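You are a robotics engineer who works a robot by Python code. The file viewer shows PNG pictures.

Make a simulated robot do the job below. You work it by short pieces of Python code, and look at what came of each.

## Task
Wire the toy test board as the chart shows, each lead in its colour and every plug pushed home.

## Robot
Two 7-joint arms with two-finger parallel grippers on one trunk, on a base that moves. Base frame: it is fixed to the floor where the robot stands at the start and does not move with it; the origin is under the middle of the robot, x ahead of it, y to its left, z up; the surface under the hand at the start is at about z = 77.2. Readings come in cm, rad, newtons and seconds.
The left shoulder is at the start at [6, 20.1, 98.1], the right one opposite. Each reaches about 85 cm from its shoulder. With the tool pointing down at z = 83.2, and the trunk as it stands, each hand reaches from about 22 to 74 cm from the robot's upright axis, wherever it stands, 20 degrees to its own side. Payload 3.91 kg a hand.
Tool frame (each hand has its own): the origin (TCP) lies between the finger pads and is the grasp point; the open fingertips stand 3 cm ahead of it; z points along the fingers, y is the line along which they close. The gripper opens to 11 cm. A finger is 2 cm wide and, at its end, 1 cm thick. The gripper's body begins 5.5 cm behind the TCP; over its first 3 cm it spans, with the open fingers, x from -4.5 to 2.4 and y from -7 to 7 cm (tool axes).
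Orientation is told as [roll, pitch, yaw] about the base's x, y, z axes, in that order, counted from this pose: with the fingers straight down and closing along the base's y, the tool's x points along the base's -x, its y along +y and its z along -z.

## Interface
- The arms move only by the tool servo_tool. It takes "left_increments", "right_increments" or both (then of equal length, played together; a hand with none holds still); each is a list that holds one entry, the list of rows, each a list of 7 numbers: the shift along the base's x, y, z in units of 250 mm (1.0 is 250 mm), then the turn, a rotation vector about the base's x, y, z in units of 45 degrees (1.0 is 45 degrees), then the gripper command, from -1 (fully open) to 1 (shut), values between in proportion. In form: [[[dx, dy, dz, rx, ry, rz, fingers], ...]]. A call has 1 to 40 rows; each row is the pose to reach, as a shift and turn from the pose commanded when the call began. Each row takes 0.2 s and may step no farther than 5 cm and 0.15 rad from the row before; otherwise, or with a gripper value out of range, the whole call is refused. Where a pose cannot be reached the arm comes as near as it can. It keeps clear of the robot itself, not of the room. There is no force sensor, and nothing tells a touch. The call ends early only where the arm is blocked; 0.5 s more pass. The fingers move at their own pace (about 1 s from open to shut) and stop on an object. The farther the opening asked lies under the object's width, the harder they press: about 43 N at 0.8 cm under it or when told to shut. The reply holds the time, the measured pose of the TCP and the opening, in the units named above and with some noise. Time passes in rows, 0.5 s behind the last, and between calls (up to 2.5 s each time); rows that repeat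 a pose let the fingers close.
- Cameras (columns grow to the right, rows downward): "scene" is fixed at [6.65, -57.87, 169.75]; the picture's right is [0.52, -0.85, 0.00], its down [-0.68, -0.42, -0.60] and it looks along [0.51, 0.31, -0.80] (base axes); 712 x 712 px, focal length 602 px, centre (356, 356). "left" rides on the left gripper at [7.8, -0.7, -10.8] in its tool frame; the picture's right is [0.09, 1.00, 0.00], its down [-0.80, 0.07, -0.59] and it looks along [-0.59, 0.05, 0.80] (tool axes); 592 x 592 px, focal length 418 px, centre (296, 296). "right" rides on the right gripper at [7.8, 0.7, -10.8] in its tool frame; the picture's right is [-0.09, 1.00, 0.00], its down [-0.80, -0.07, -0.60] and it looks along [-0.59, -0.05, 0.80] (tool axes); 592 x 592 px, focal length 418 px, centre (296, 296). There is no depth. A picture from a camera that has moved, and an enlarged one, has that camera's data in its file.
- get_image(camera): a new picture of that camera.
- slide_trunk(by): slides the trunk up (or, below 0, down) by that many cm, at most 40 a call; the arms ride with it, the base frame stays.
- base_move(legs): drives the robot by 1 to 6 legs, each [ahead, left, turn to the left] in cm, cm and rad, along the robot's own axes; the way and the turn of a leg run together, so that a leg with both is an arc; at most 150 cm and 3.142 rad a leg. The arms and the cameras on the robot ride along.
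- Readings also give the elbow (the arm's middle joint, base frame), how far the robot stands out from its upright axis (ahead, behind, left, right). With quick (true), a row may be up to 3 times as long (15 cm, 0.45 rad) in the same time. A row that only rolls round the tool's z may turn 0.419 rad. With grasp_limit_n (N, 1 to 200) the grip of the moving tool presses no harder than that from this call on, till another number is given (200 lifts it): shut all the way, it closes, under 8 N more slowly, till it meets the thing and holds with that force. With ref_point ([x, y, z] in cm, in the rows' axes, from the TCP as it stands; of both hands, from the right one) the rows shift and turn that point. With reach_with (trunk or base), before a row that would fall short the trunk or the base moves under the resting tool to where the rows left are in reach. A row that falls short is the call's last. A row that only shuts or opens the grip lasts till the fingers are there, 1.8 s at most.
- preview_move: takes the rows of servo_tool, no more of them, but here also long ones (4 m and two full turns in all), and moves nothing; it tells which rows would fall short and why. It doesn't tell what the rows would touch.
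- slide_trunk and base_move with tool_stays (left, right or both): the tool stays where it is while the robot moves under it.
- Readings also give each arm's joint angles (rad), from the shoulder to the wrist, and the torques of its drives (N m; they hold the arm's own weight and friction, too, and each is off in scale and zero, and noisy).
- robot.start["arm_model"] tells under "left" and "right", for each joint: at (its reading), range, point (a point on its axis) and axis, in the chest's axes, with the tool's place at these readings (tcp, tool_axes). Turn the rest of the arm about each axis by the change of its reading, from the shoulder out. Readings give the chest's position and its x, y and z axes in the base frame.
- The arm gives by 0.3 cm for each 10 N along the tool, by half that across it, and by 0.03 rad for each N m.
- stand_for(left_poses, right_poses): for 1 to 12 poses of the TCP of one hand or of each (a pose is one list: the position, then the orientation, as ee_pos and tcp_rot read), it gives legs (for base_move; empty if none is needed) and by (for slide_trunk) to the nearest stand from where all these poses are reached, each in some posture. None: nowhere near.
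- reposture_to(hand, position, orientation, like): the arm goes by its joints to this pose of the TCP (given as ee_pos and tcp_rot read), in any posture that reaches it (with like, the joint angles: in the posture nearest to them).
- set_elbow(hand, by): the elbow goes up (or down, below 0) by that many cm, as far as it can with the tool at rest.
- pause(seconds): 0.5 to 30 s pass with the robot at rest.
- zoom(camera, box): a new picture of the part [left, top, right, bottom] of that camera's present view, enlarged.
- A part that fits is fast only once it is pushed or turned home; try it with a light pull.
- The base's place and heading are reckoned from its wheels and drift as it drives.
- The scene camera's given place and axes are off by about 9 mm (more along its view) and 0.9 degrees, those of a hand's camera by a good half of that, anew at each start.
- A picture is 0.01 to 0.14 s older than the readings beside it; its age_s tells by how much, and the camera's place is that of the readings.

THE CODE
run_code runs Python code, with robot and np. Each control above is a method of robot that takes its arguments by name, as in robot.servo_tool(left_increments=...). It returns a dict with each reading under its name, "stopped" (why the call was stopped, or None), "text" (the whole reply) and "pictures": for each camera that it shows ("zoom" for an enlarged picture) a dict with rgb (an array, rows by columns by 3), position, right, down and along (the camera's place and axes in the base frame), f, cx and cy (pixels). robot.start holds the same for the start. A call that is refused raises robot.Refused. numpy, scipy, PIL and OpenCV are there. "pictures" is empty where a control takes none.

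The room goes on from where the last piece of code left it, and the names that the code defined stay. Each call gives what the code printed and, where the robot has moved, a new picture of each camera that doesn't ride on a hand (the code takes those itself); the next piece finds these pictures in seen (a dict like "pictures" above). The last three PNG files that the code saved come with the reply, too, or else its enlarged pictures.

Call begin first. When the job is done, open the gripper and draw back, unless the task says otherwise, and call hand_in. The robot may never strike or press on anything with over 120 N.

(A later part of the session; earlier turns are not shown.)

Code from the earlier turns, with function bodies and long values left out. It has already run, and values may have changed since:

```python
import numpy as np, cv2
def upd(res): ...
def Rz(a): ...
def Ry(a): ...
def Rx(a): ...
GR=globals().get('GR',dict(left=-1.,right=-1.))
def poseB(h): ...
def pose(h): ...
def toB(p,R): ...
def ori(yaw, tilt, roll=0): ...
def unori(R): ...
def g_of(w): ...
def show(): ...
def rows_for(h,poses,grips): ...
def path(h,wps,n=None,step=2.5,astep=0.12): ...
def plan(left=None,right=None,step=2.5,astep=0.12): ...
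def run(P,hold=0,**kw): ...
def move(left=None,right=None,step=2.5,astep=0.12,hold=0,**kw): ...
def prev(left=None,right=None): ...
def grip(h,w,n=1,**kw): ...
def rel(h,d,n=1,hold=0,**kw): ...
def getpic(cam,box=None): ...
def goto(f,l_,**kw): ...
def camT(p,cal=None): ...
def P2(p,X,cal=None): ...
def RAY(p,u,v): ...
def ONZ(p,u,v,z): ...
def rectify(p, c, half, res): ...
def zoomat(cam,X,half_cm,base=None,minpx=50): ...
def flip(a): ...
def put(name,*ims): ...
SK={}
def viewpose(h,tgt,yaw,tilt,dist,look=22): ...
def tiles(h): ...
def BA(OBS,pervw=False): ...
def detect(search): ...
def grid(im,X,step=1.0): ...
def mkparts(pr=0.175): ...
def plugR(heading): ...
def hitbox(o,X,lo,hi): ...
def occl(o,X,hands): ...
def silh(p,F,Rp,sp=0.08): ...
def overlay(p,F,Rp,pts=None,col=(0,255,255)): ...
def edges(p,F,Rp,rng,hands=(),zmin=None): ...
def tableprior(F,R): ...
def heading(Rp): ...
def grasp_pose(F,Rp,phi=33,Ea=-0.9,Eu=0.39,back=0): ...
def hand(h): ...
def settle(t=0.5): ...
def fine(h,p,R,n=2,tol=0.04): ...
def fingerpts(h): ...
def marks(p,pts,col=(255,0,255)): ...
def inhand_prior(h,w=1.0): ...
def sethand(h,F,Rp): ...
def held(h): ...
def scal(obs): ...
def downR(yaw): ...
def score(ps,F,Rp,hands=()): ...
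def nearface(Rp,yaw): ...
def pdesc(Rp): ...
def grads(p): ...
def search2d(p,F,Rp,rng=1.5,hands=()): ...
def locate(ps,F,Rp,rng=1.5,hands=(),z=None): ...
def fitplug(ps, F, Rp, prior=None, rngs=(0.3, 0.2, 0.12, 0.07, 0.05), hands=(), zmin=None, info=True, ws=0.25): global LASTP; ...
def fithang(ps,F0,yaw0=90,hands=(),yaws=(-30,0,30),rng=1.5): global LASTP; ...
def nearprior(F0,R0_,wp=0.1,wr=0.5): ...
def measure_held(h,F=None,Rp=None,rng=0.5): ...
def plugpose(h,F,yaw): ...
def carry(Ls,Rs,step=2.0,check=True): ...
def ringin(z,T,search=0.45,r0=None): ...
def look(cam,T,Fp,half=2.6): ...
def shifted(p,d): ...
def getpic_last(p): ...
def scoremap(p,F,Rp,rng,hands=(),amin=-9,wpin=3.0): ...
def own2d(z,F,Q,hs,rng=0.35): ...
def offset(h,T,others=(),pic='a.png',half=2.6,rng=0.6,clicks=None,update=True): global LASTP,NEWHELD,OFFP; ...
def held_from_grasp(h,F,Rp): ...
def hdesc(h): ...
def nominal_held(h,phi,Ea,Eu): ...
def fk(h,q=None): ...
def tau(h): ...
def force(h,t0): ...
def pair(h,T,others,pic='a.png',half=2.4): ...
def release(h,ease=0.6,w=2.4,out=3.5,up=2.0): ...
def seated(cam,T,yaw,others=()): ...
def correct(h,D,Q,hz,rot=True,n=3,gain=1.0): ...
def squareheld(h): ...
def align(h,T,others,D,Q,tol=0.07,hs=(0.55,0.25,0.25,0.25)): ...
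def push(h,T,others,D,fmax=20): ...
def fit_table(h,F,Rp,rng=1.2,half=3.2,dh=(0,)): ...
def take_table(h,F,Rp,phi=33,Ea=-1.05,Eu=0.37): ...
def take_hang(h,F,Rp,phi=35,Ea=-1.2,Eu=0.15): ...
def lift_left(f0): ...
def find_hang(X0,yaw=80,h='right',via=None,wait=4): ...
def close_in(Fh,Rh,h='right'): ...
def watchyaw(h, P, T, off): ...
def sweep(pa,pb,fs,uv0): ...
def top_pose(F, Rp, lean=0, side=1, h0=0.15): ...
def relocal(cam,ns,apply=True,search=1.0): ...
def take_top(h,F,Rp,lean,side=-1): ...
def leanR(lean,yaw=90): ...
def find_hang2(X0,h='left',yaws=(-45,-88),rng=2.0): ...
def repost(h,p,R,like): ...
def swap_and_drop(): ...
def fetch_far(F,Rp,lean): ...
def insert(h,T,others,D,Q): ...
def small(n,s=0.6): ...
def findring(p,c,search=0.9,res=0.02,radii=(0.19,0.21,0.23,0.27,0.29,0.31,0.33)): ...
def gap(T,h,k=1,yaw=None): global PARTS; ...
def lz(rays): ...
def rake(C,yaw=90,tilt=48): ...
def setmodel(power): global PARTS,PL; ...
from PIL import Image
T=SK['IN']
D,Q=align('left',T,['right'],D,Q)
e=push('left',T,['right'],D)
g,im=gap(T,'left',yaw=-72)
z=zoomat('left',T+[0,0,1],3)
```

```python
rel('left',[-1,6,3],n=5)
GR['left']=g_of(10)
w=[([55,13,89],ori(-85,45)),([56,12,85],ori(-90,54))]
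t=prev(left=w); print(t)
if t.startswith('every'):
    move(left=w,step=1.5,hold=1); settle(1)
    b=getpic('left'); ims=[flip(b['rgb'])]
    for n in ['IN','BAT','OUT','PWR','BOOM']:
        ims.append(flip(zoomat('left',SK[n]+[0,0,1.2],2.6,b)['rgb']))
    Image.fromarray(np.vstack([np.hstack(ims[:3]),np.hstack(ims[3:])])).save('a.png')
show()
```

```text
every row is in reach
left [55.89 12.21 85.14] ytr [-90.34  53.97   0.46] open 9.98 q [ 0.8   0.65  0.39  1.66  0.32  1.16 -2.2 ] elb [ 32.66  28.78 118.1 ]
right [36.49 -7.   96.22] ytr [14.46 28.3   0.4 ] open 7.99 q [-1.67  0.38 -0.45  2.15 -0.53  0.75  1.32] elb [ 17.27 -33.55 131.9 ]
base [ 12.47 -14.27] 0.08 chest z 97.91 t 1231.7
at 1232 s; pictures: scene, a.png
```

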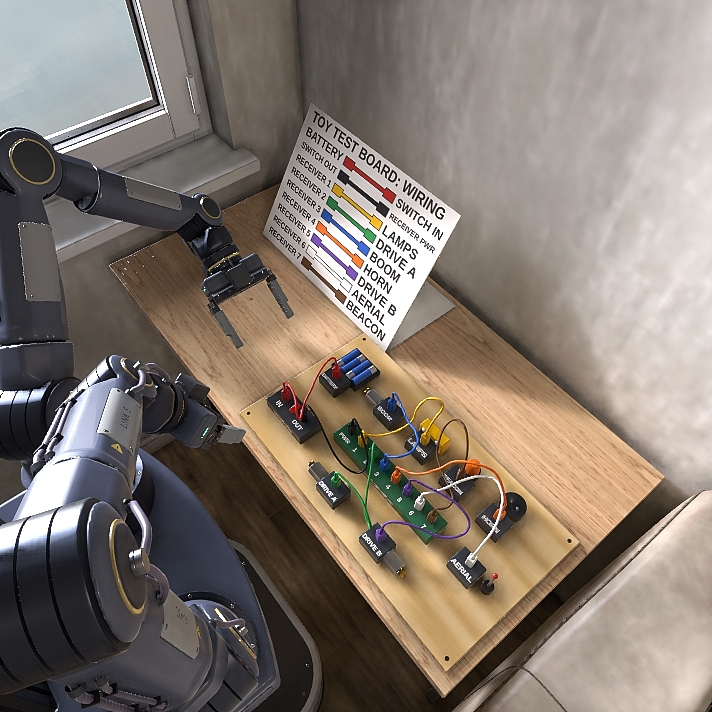

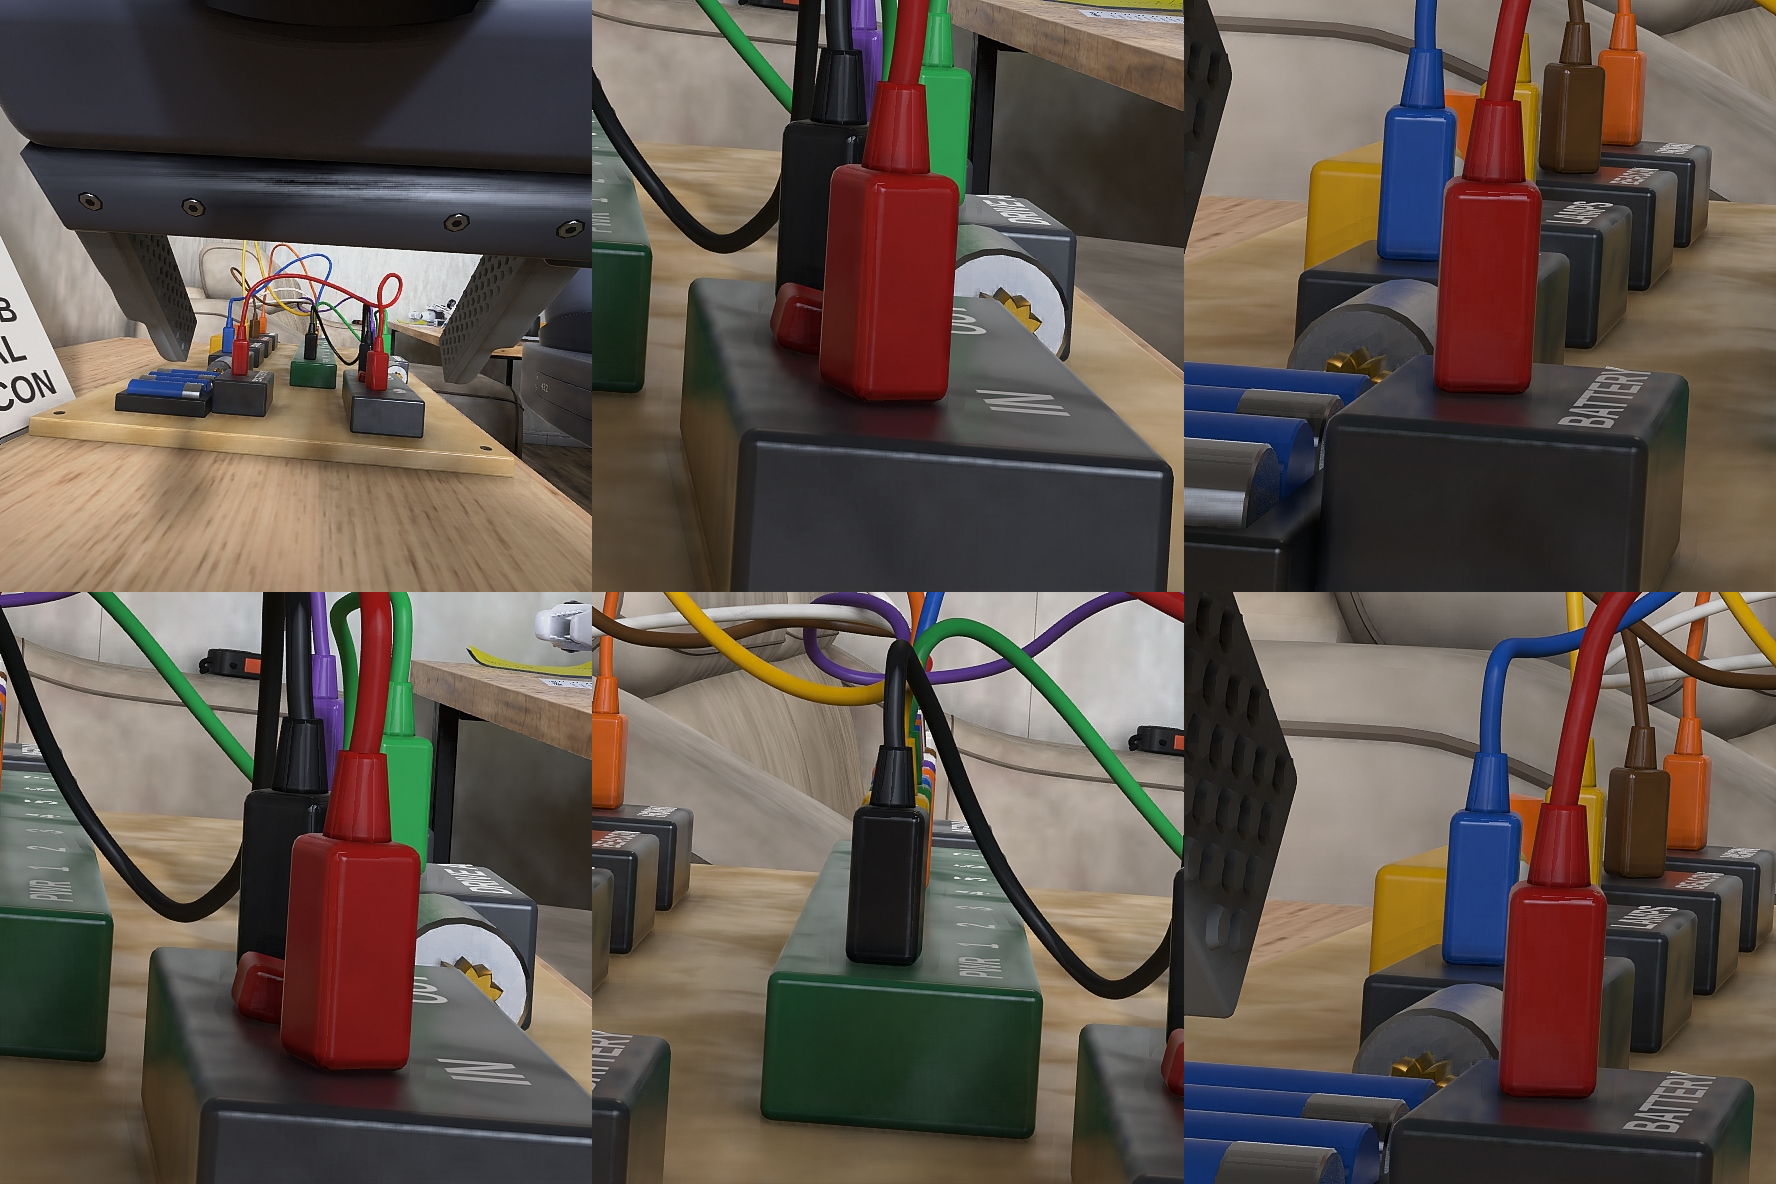

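```python
move(left=[([55,17,90],ori(-88,48)),([48,24,98],ori(-75,35))],step=2)
GR['right']=g_of(10.5)
cands={}
for nm,(p_,y,t_) in {'a':([39,-22,91],5,45),'b':([40,-32,91],5,45),'c':([40,-22,94],5,42),'d':([40,-32,93],5,42),'e':([41,-38,89],15,48)}.items():
    print(nm,prev(right=[([38,-14,96],ori(10,35)),(p_,ori(y,t_))])[:300])
show()
```

```text
a right hand would fall short: row 2 (row 2: joint 4 at its end (1 is at the shoulder); short by 0.8 cm and 0.017 rad; the last pose is in reach with the trunk moved by -5.0 cm; with reach_with the robot looks for a place from which the rows are in reach)
b right hand would fall short: row 3 (row 3: joint 4 at its end (1 is at the shoulder); short by 8.0 cm and 0.087 rad; the last pose is in reach with the trunk moved by -10.0 cm; with reach_with the robot looks for a place from which the rows are in reach)
c every row is in reach
d right hand would fall short: row 3 (row 3: joint 4 at its end (1 is at the shoulder); short by 5.7 cm and 0.052 rad; the last pose is in reach with the trunk moved by -10.0 cm; with reach_with the robot looks for a place from which the rows are in reach)
e right hand would fall short: row 3, 4 (row 3: joint 4 at its end (1 is at the shoulder); short by 6.5 cm and 0.052 rad; the last pose is in reach with the trunk moved by -10.0 cm; with reach_with the robot looks for a place from which the rows are in reach)
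left [48.24 24.03 97.77] ytr [-75.15  35.35   0.11] open 9.98 q [ 0.94  0.13  0.28  1.69  0.26  1.36 -2.06] elb [ 21.19  20.63 128.23]
right [36.46 -7.   96.23] ytr [14.46 28.3   0.4 ] open 7.99 q [-1.67  0.38 -0.45  2.15 -0.53  0.75  1.32] elb [ 17.27 -33.55 131.9 ]
base [ 12.47 -14.27] 0.08 chest z 97.91 t 1234.9
at 1235 s; pictures: scene
```

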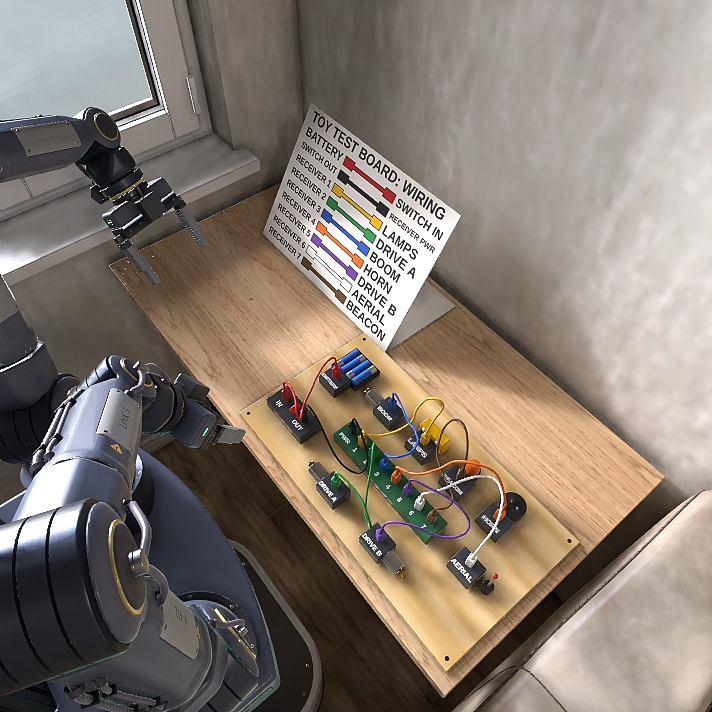

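```python
w=[([38,-14,96],ori(8,35)),([40,-20,93],ori(-10,42))]
t=prev(right=w); print(t)
if not t.startswith('every'): w[1]=([40,-22,94],ori(5,42))
move(right=w,step=2,hold=1); settle(1)
b=getpic('right'); put('a.png',flip(b['rgb']))
ims=[]
for X,hf in [(SK['R1'],5),(SK['R4'],5),(SK['R7'],5),((SK['BOOM']+SK['LAMP'])/2,6.5),((SK['BEA']+SK['HORN'])/2,6.5),((SK['DA']+SK['DB'])/2,8)]:
    ims.append(flip(zoomat('right',X+[0,0,1.2],hf,b)['rgb']))
Image.fromarray(np.vstack([np.hstack(ims[:3]),np.hstack(ims[3:])])).save('b.png'); show()
```

```text
every row is in reach
left [48.24 24.01 97.8 ] ytr [-75.15  35.35   0.11] open 9.98 q [ 0.94  0.13  0.28  1.69  0.26  1.36 -2.06] elb [ 21.19  20.63 128.23]
right [ 40.01 -19.88  93.04] ytr [-9.21 41.77 -0.57] open 10.52 q [-1.8   0.33 -0.69  2.48 -1.02  0.78  2.04] elb [ 15.75 -35.41 131.71]
base [ 12.47 -14.27] 0.08 chest z 97.91 t 1237.9
at 1238 s; pictures: scene, a.png, b.png
```

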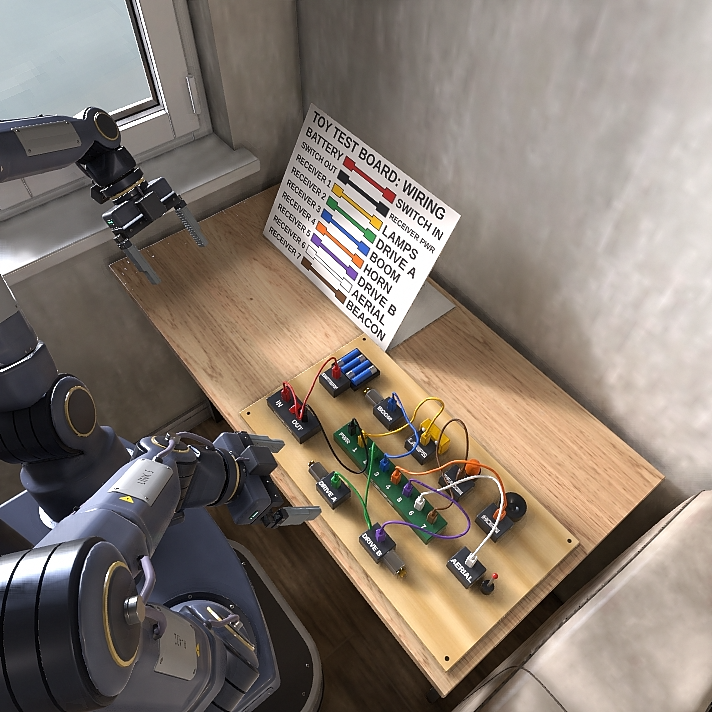

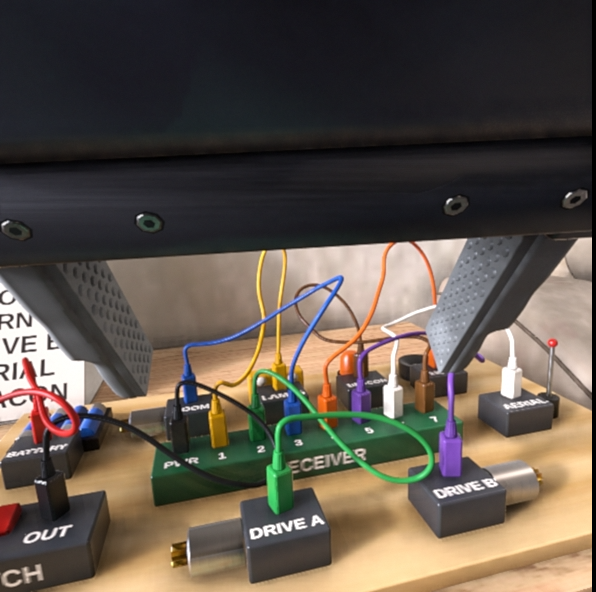

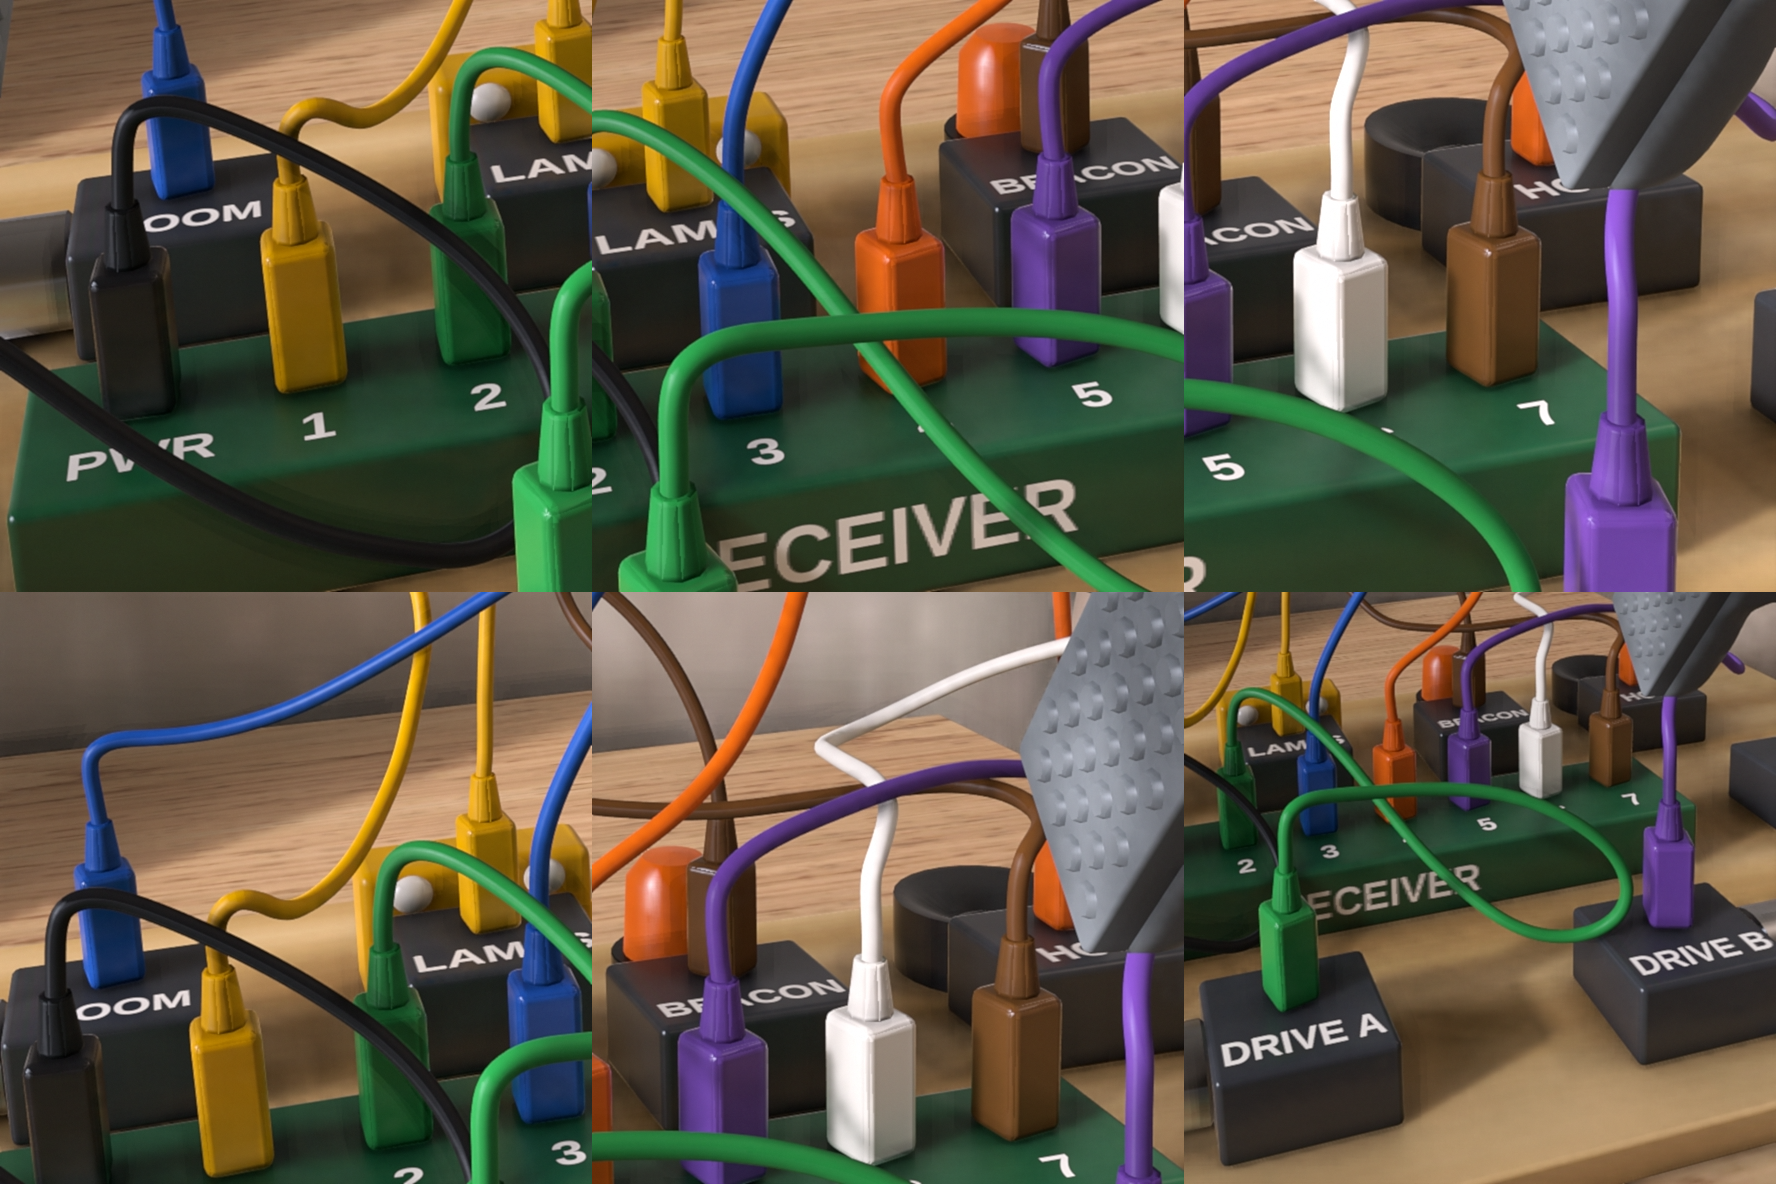

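```python
ims=[flip(zoomat('right',SK[n]+[0,0,1.2],2.6,b)['rgb']) for n in ['OUT','DA','DB','AER']]
Image.fromarray(np.vstack([np.hstack(ims[:2]),np.hstack(ims[2:])])).save('a.png')
GR['left']=-1; GR['right']=-1
wl=[([44,26,106],ori(-60,25))]; wr=[([38,-16,99],ori(5,33)),([36,-16,108],ori(10,20))]
t=prev(left=wl,right=wr); print(t)
if t.startswith('every'): move(left=wl,right=wr,step=2,hold=2)
settle(3)
z1=getpic('scene',[250,90,480,360]); z2=getpic('scene',[235,310,585,660])
put('b.png',z1['rgb'],z2['rgb']) if z1['rgb'].shape==z2['rgb'].shape else (Image.fromarray(z1['rgb']).save('b.png'),Image.fromarray(z2['rgb']).save('c.png'))
show()
```

```text
every row is in reach
left [ 43.85  25.91 106.07] ytr [-59.68  24.81  -0.17] open 10.95 q [ 0.94 -0.13  0.24  1.67  0.19  1.46 -1.79] elb [ 15.72  13.7  130.91]
right [ 36.08 -16.02 107.82] ytr [ 9.93 19.94  0.23] open 11.02 q [-1.76 -0.02 -0.56  1.99 -0.45  1.32  1.1 ] elb [ 18.78 -46.35 129.44]
base [ 12.47 -14.27] 0.08 chest z 97.91 t 1244.2
at 1244 s; pictures: scene, a.png, b.png
```

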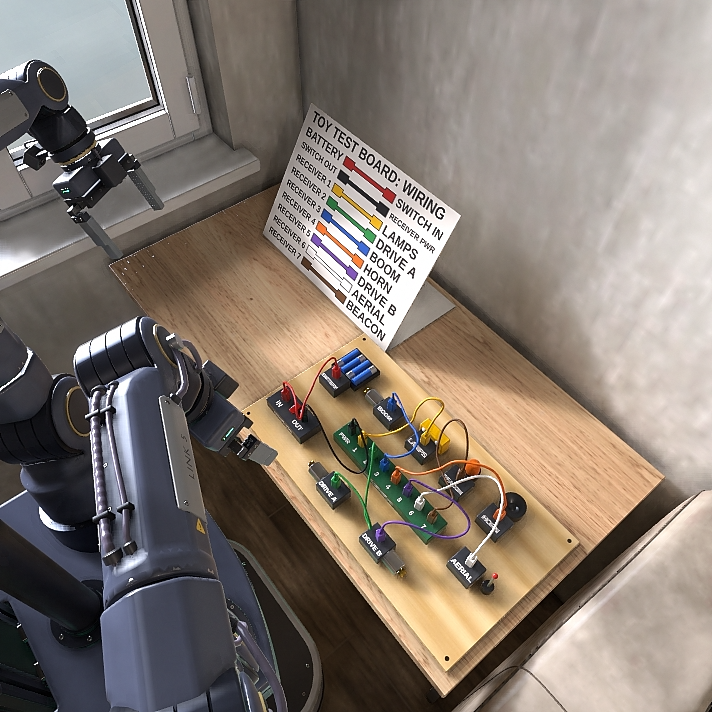

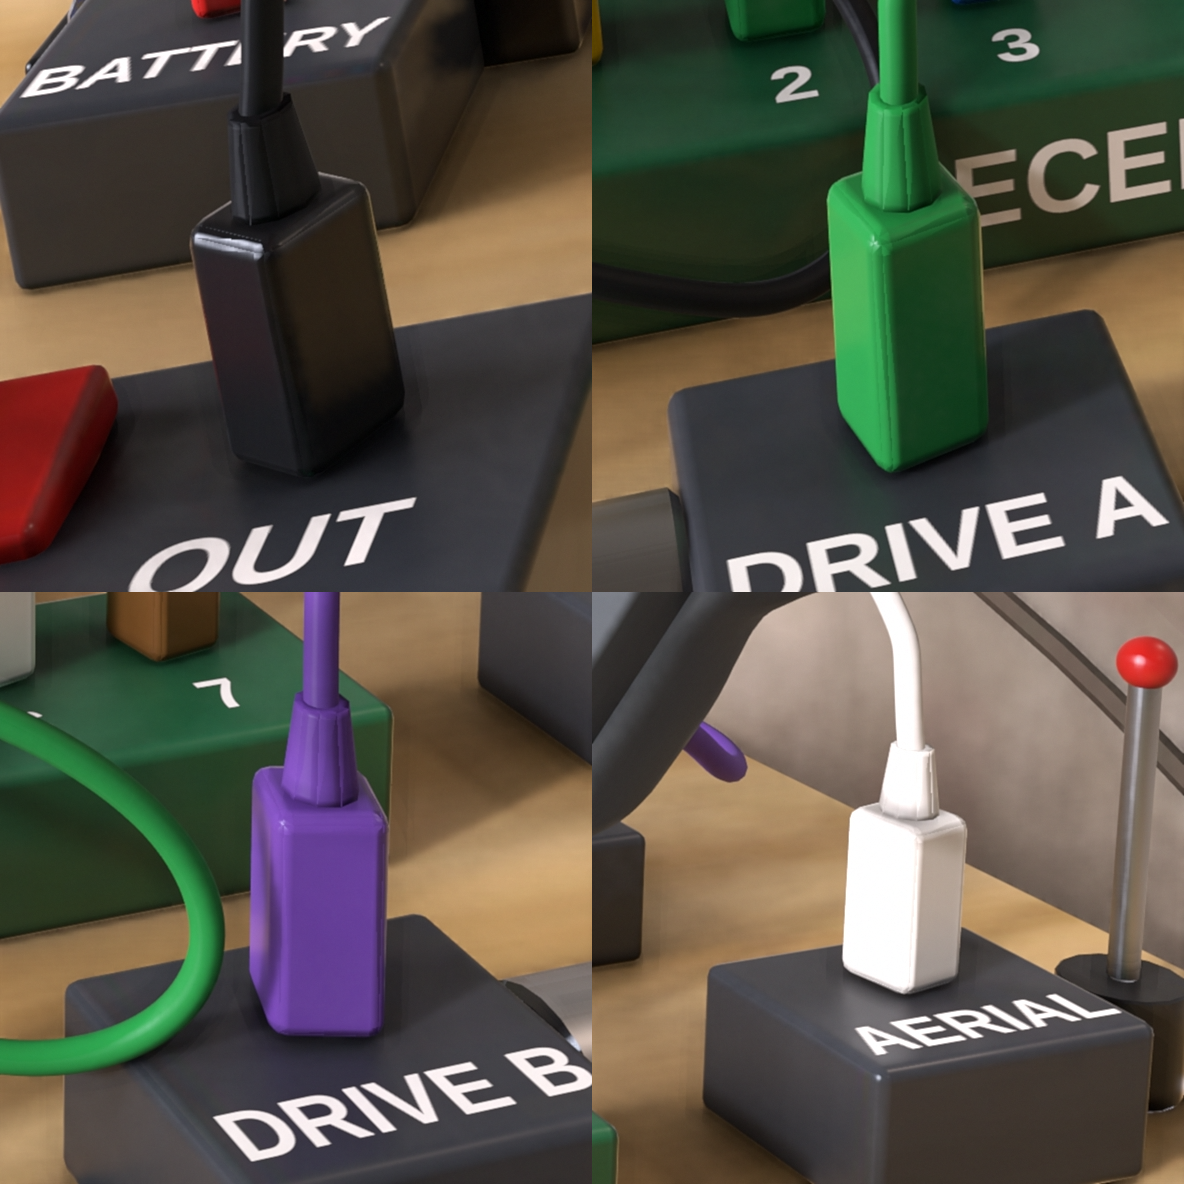

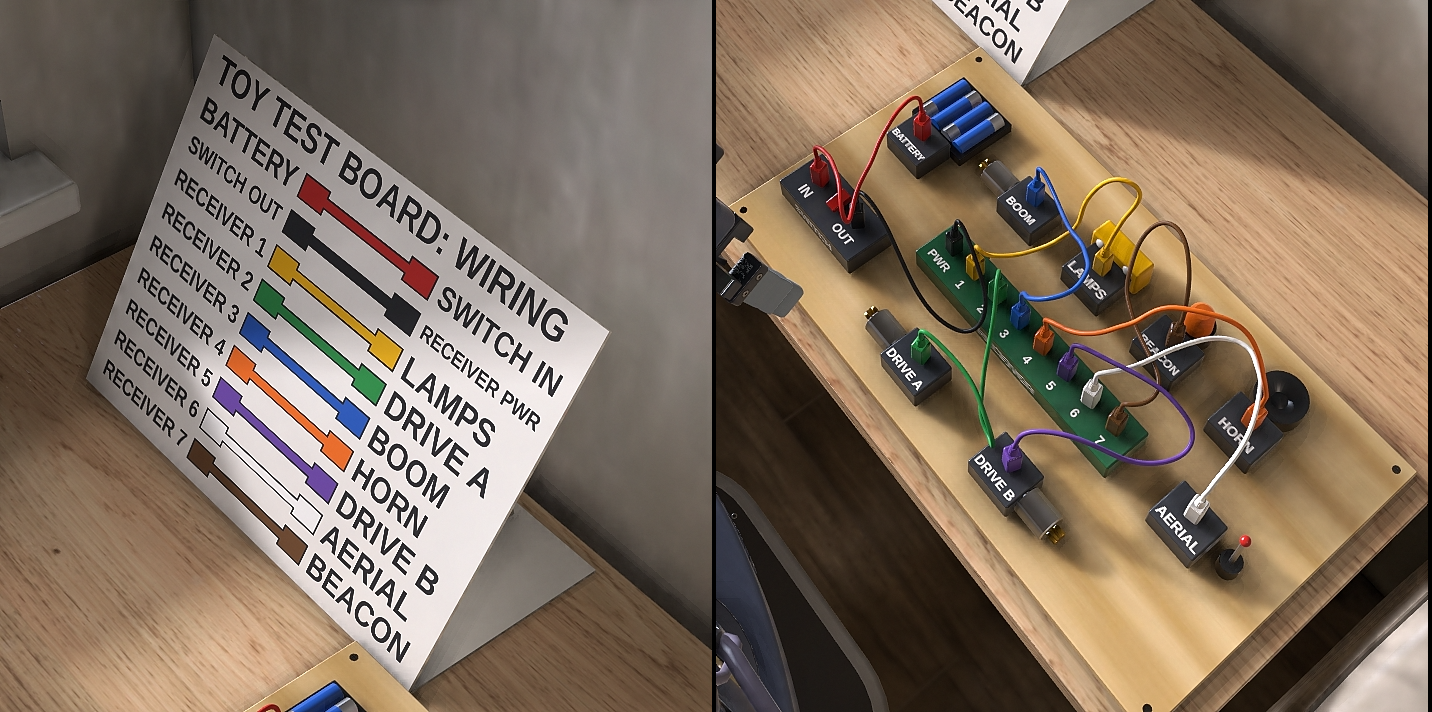

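Request:
hand_in()

```text
Handed in.
```

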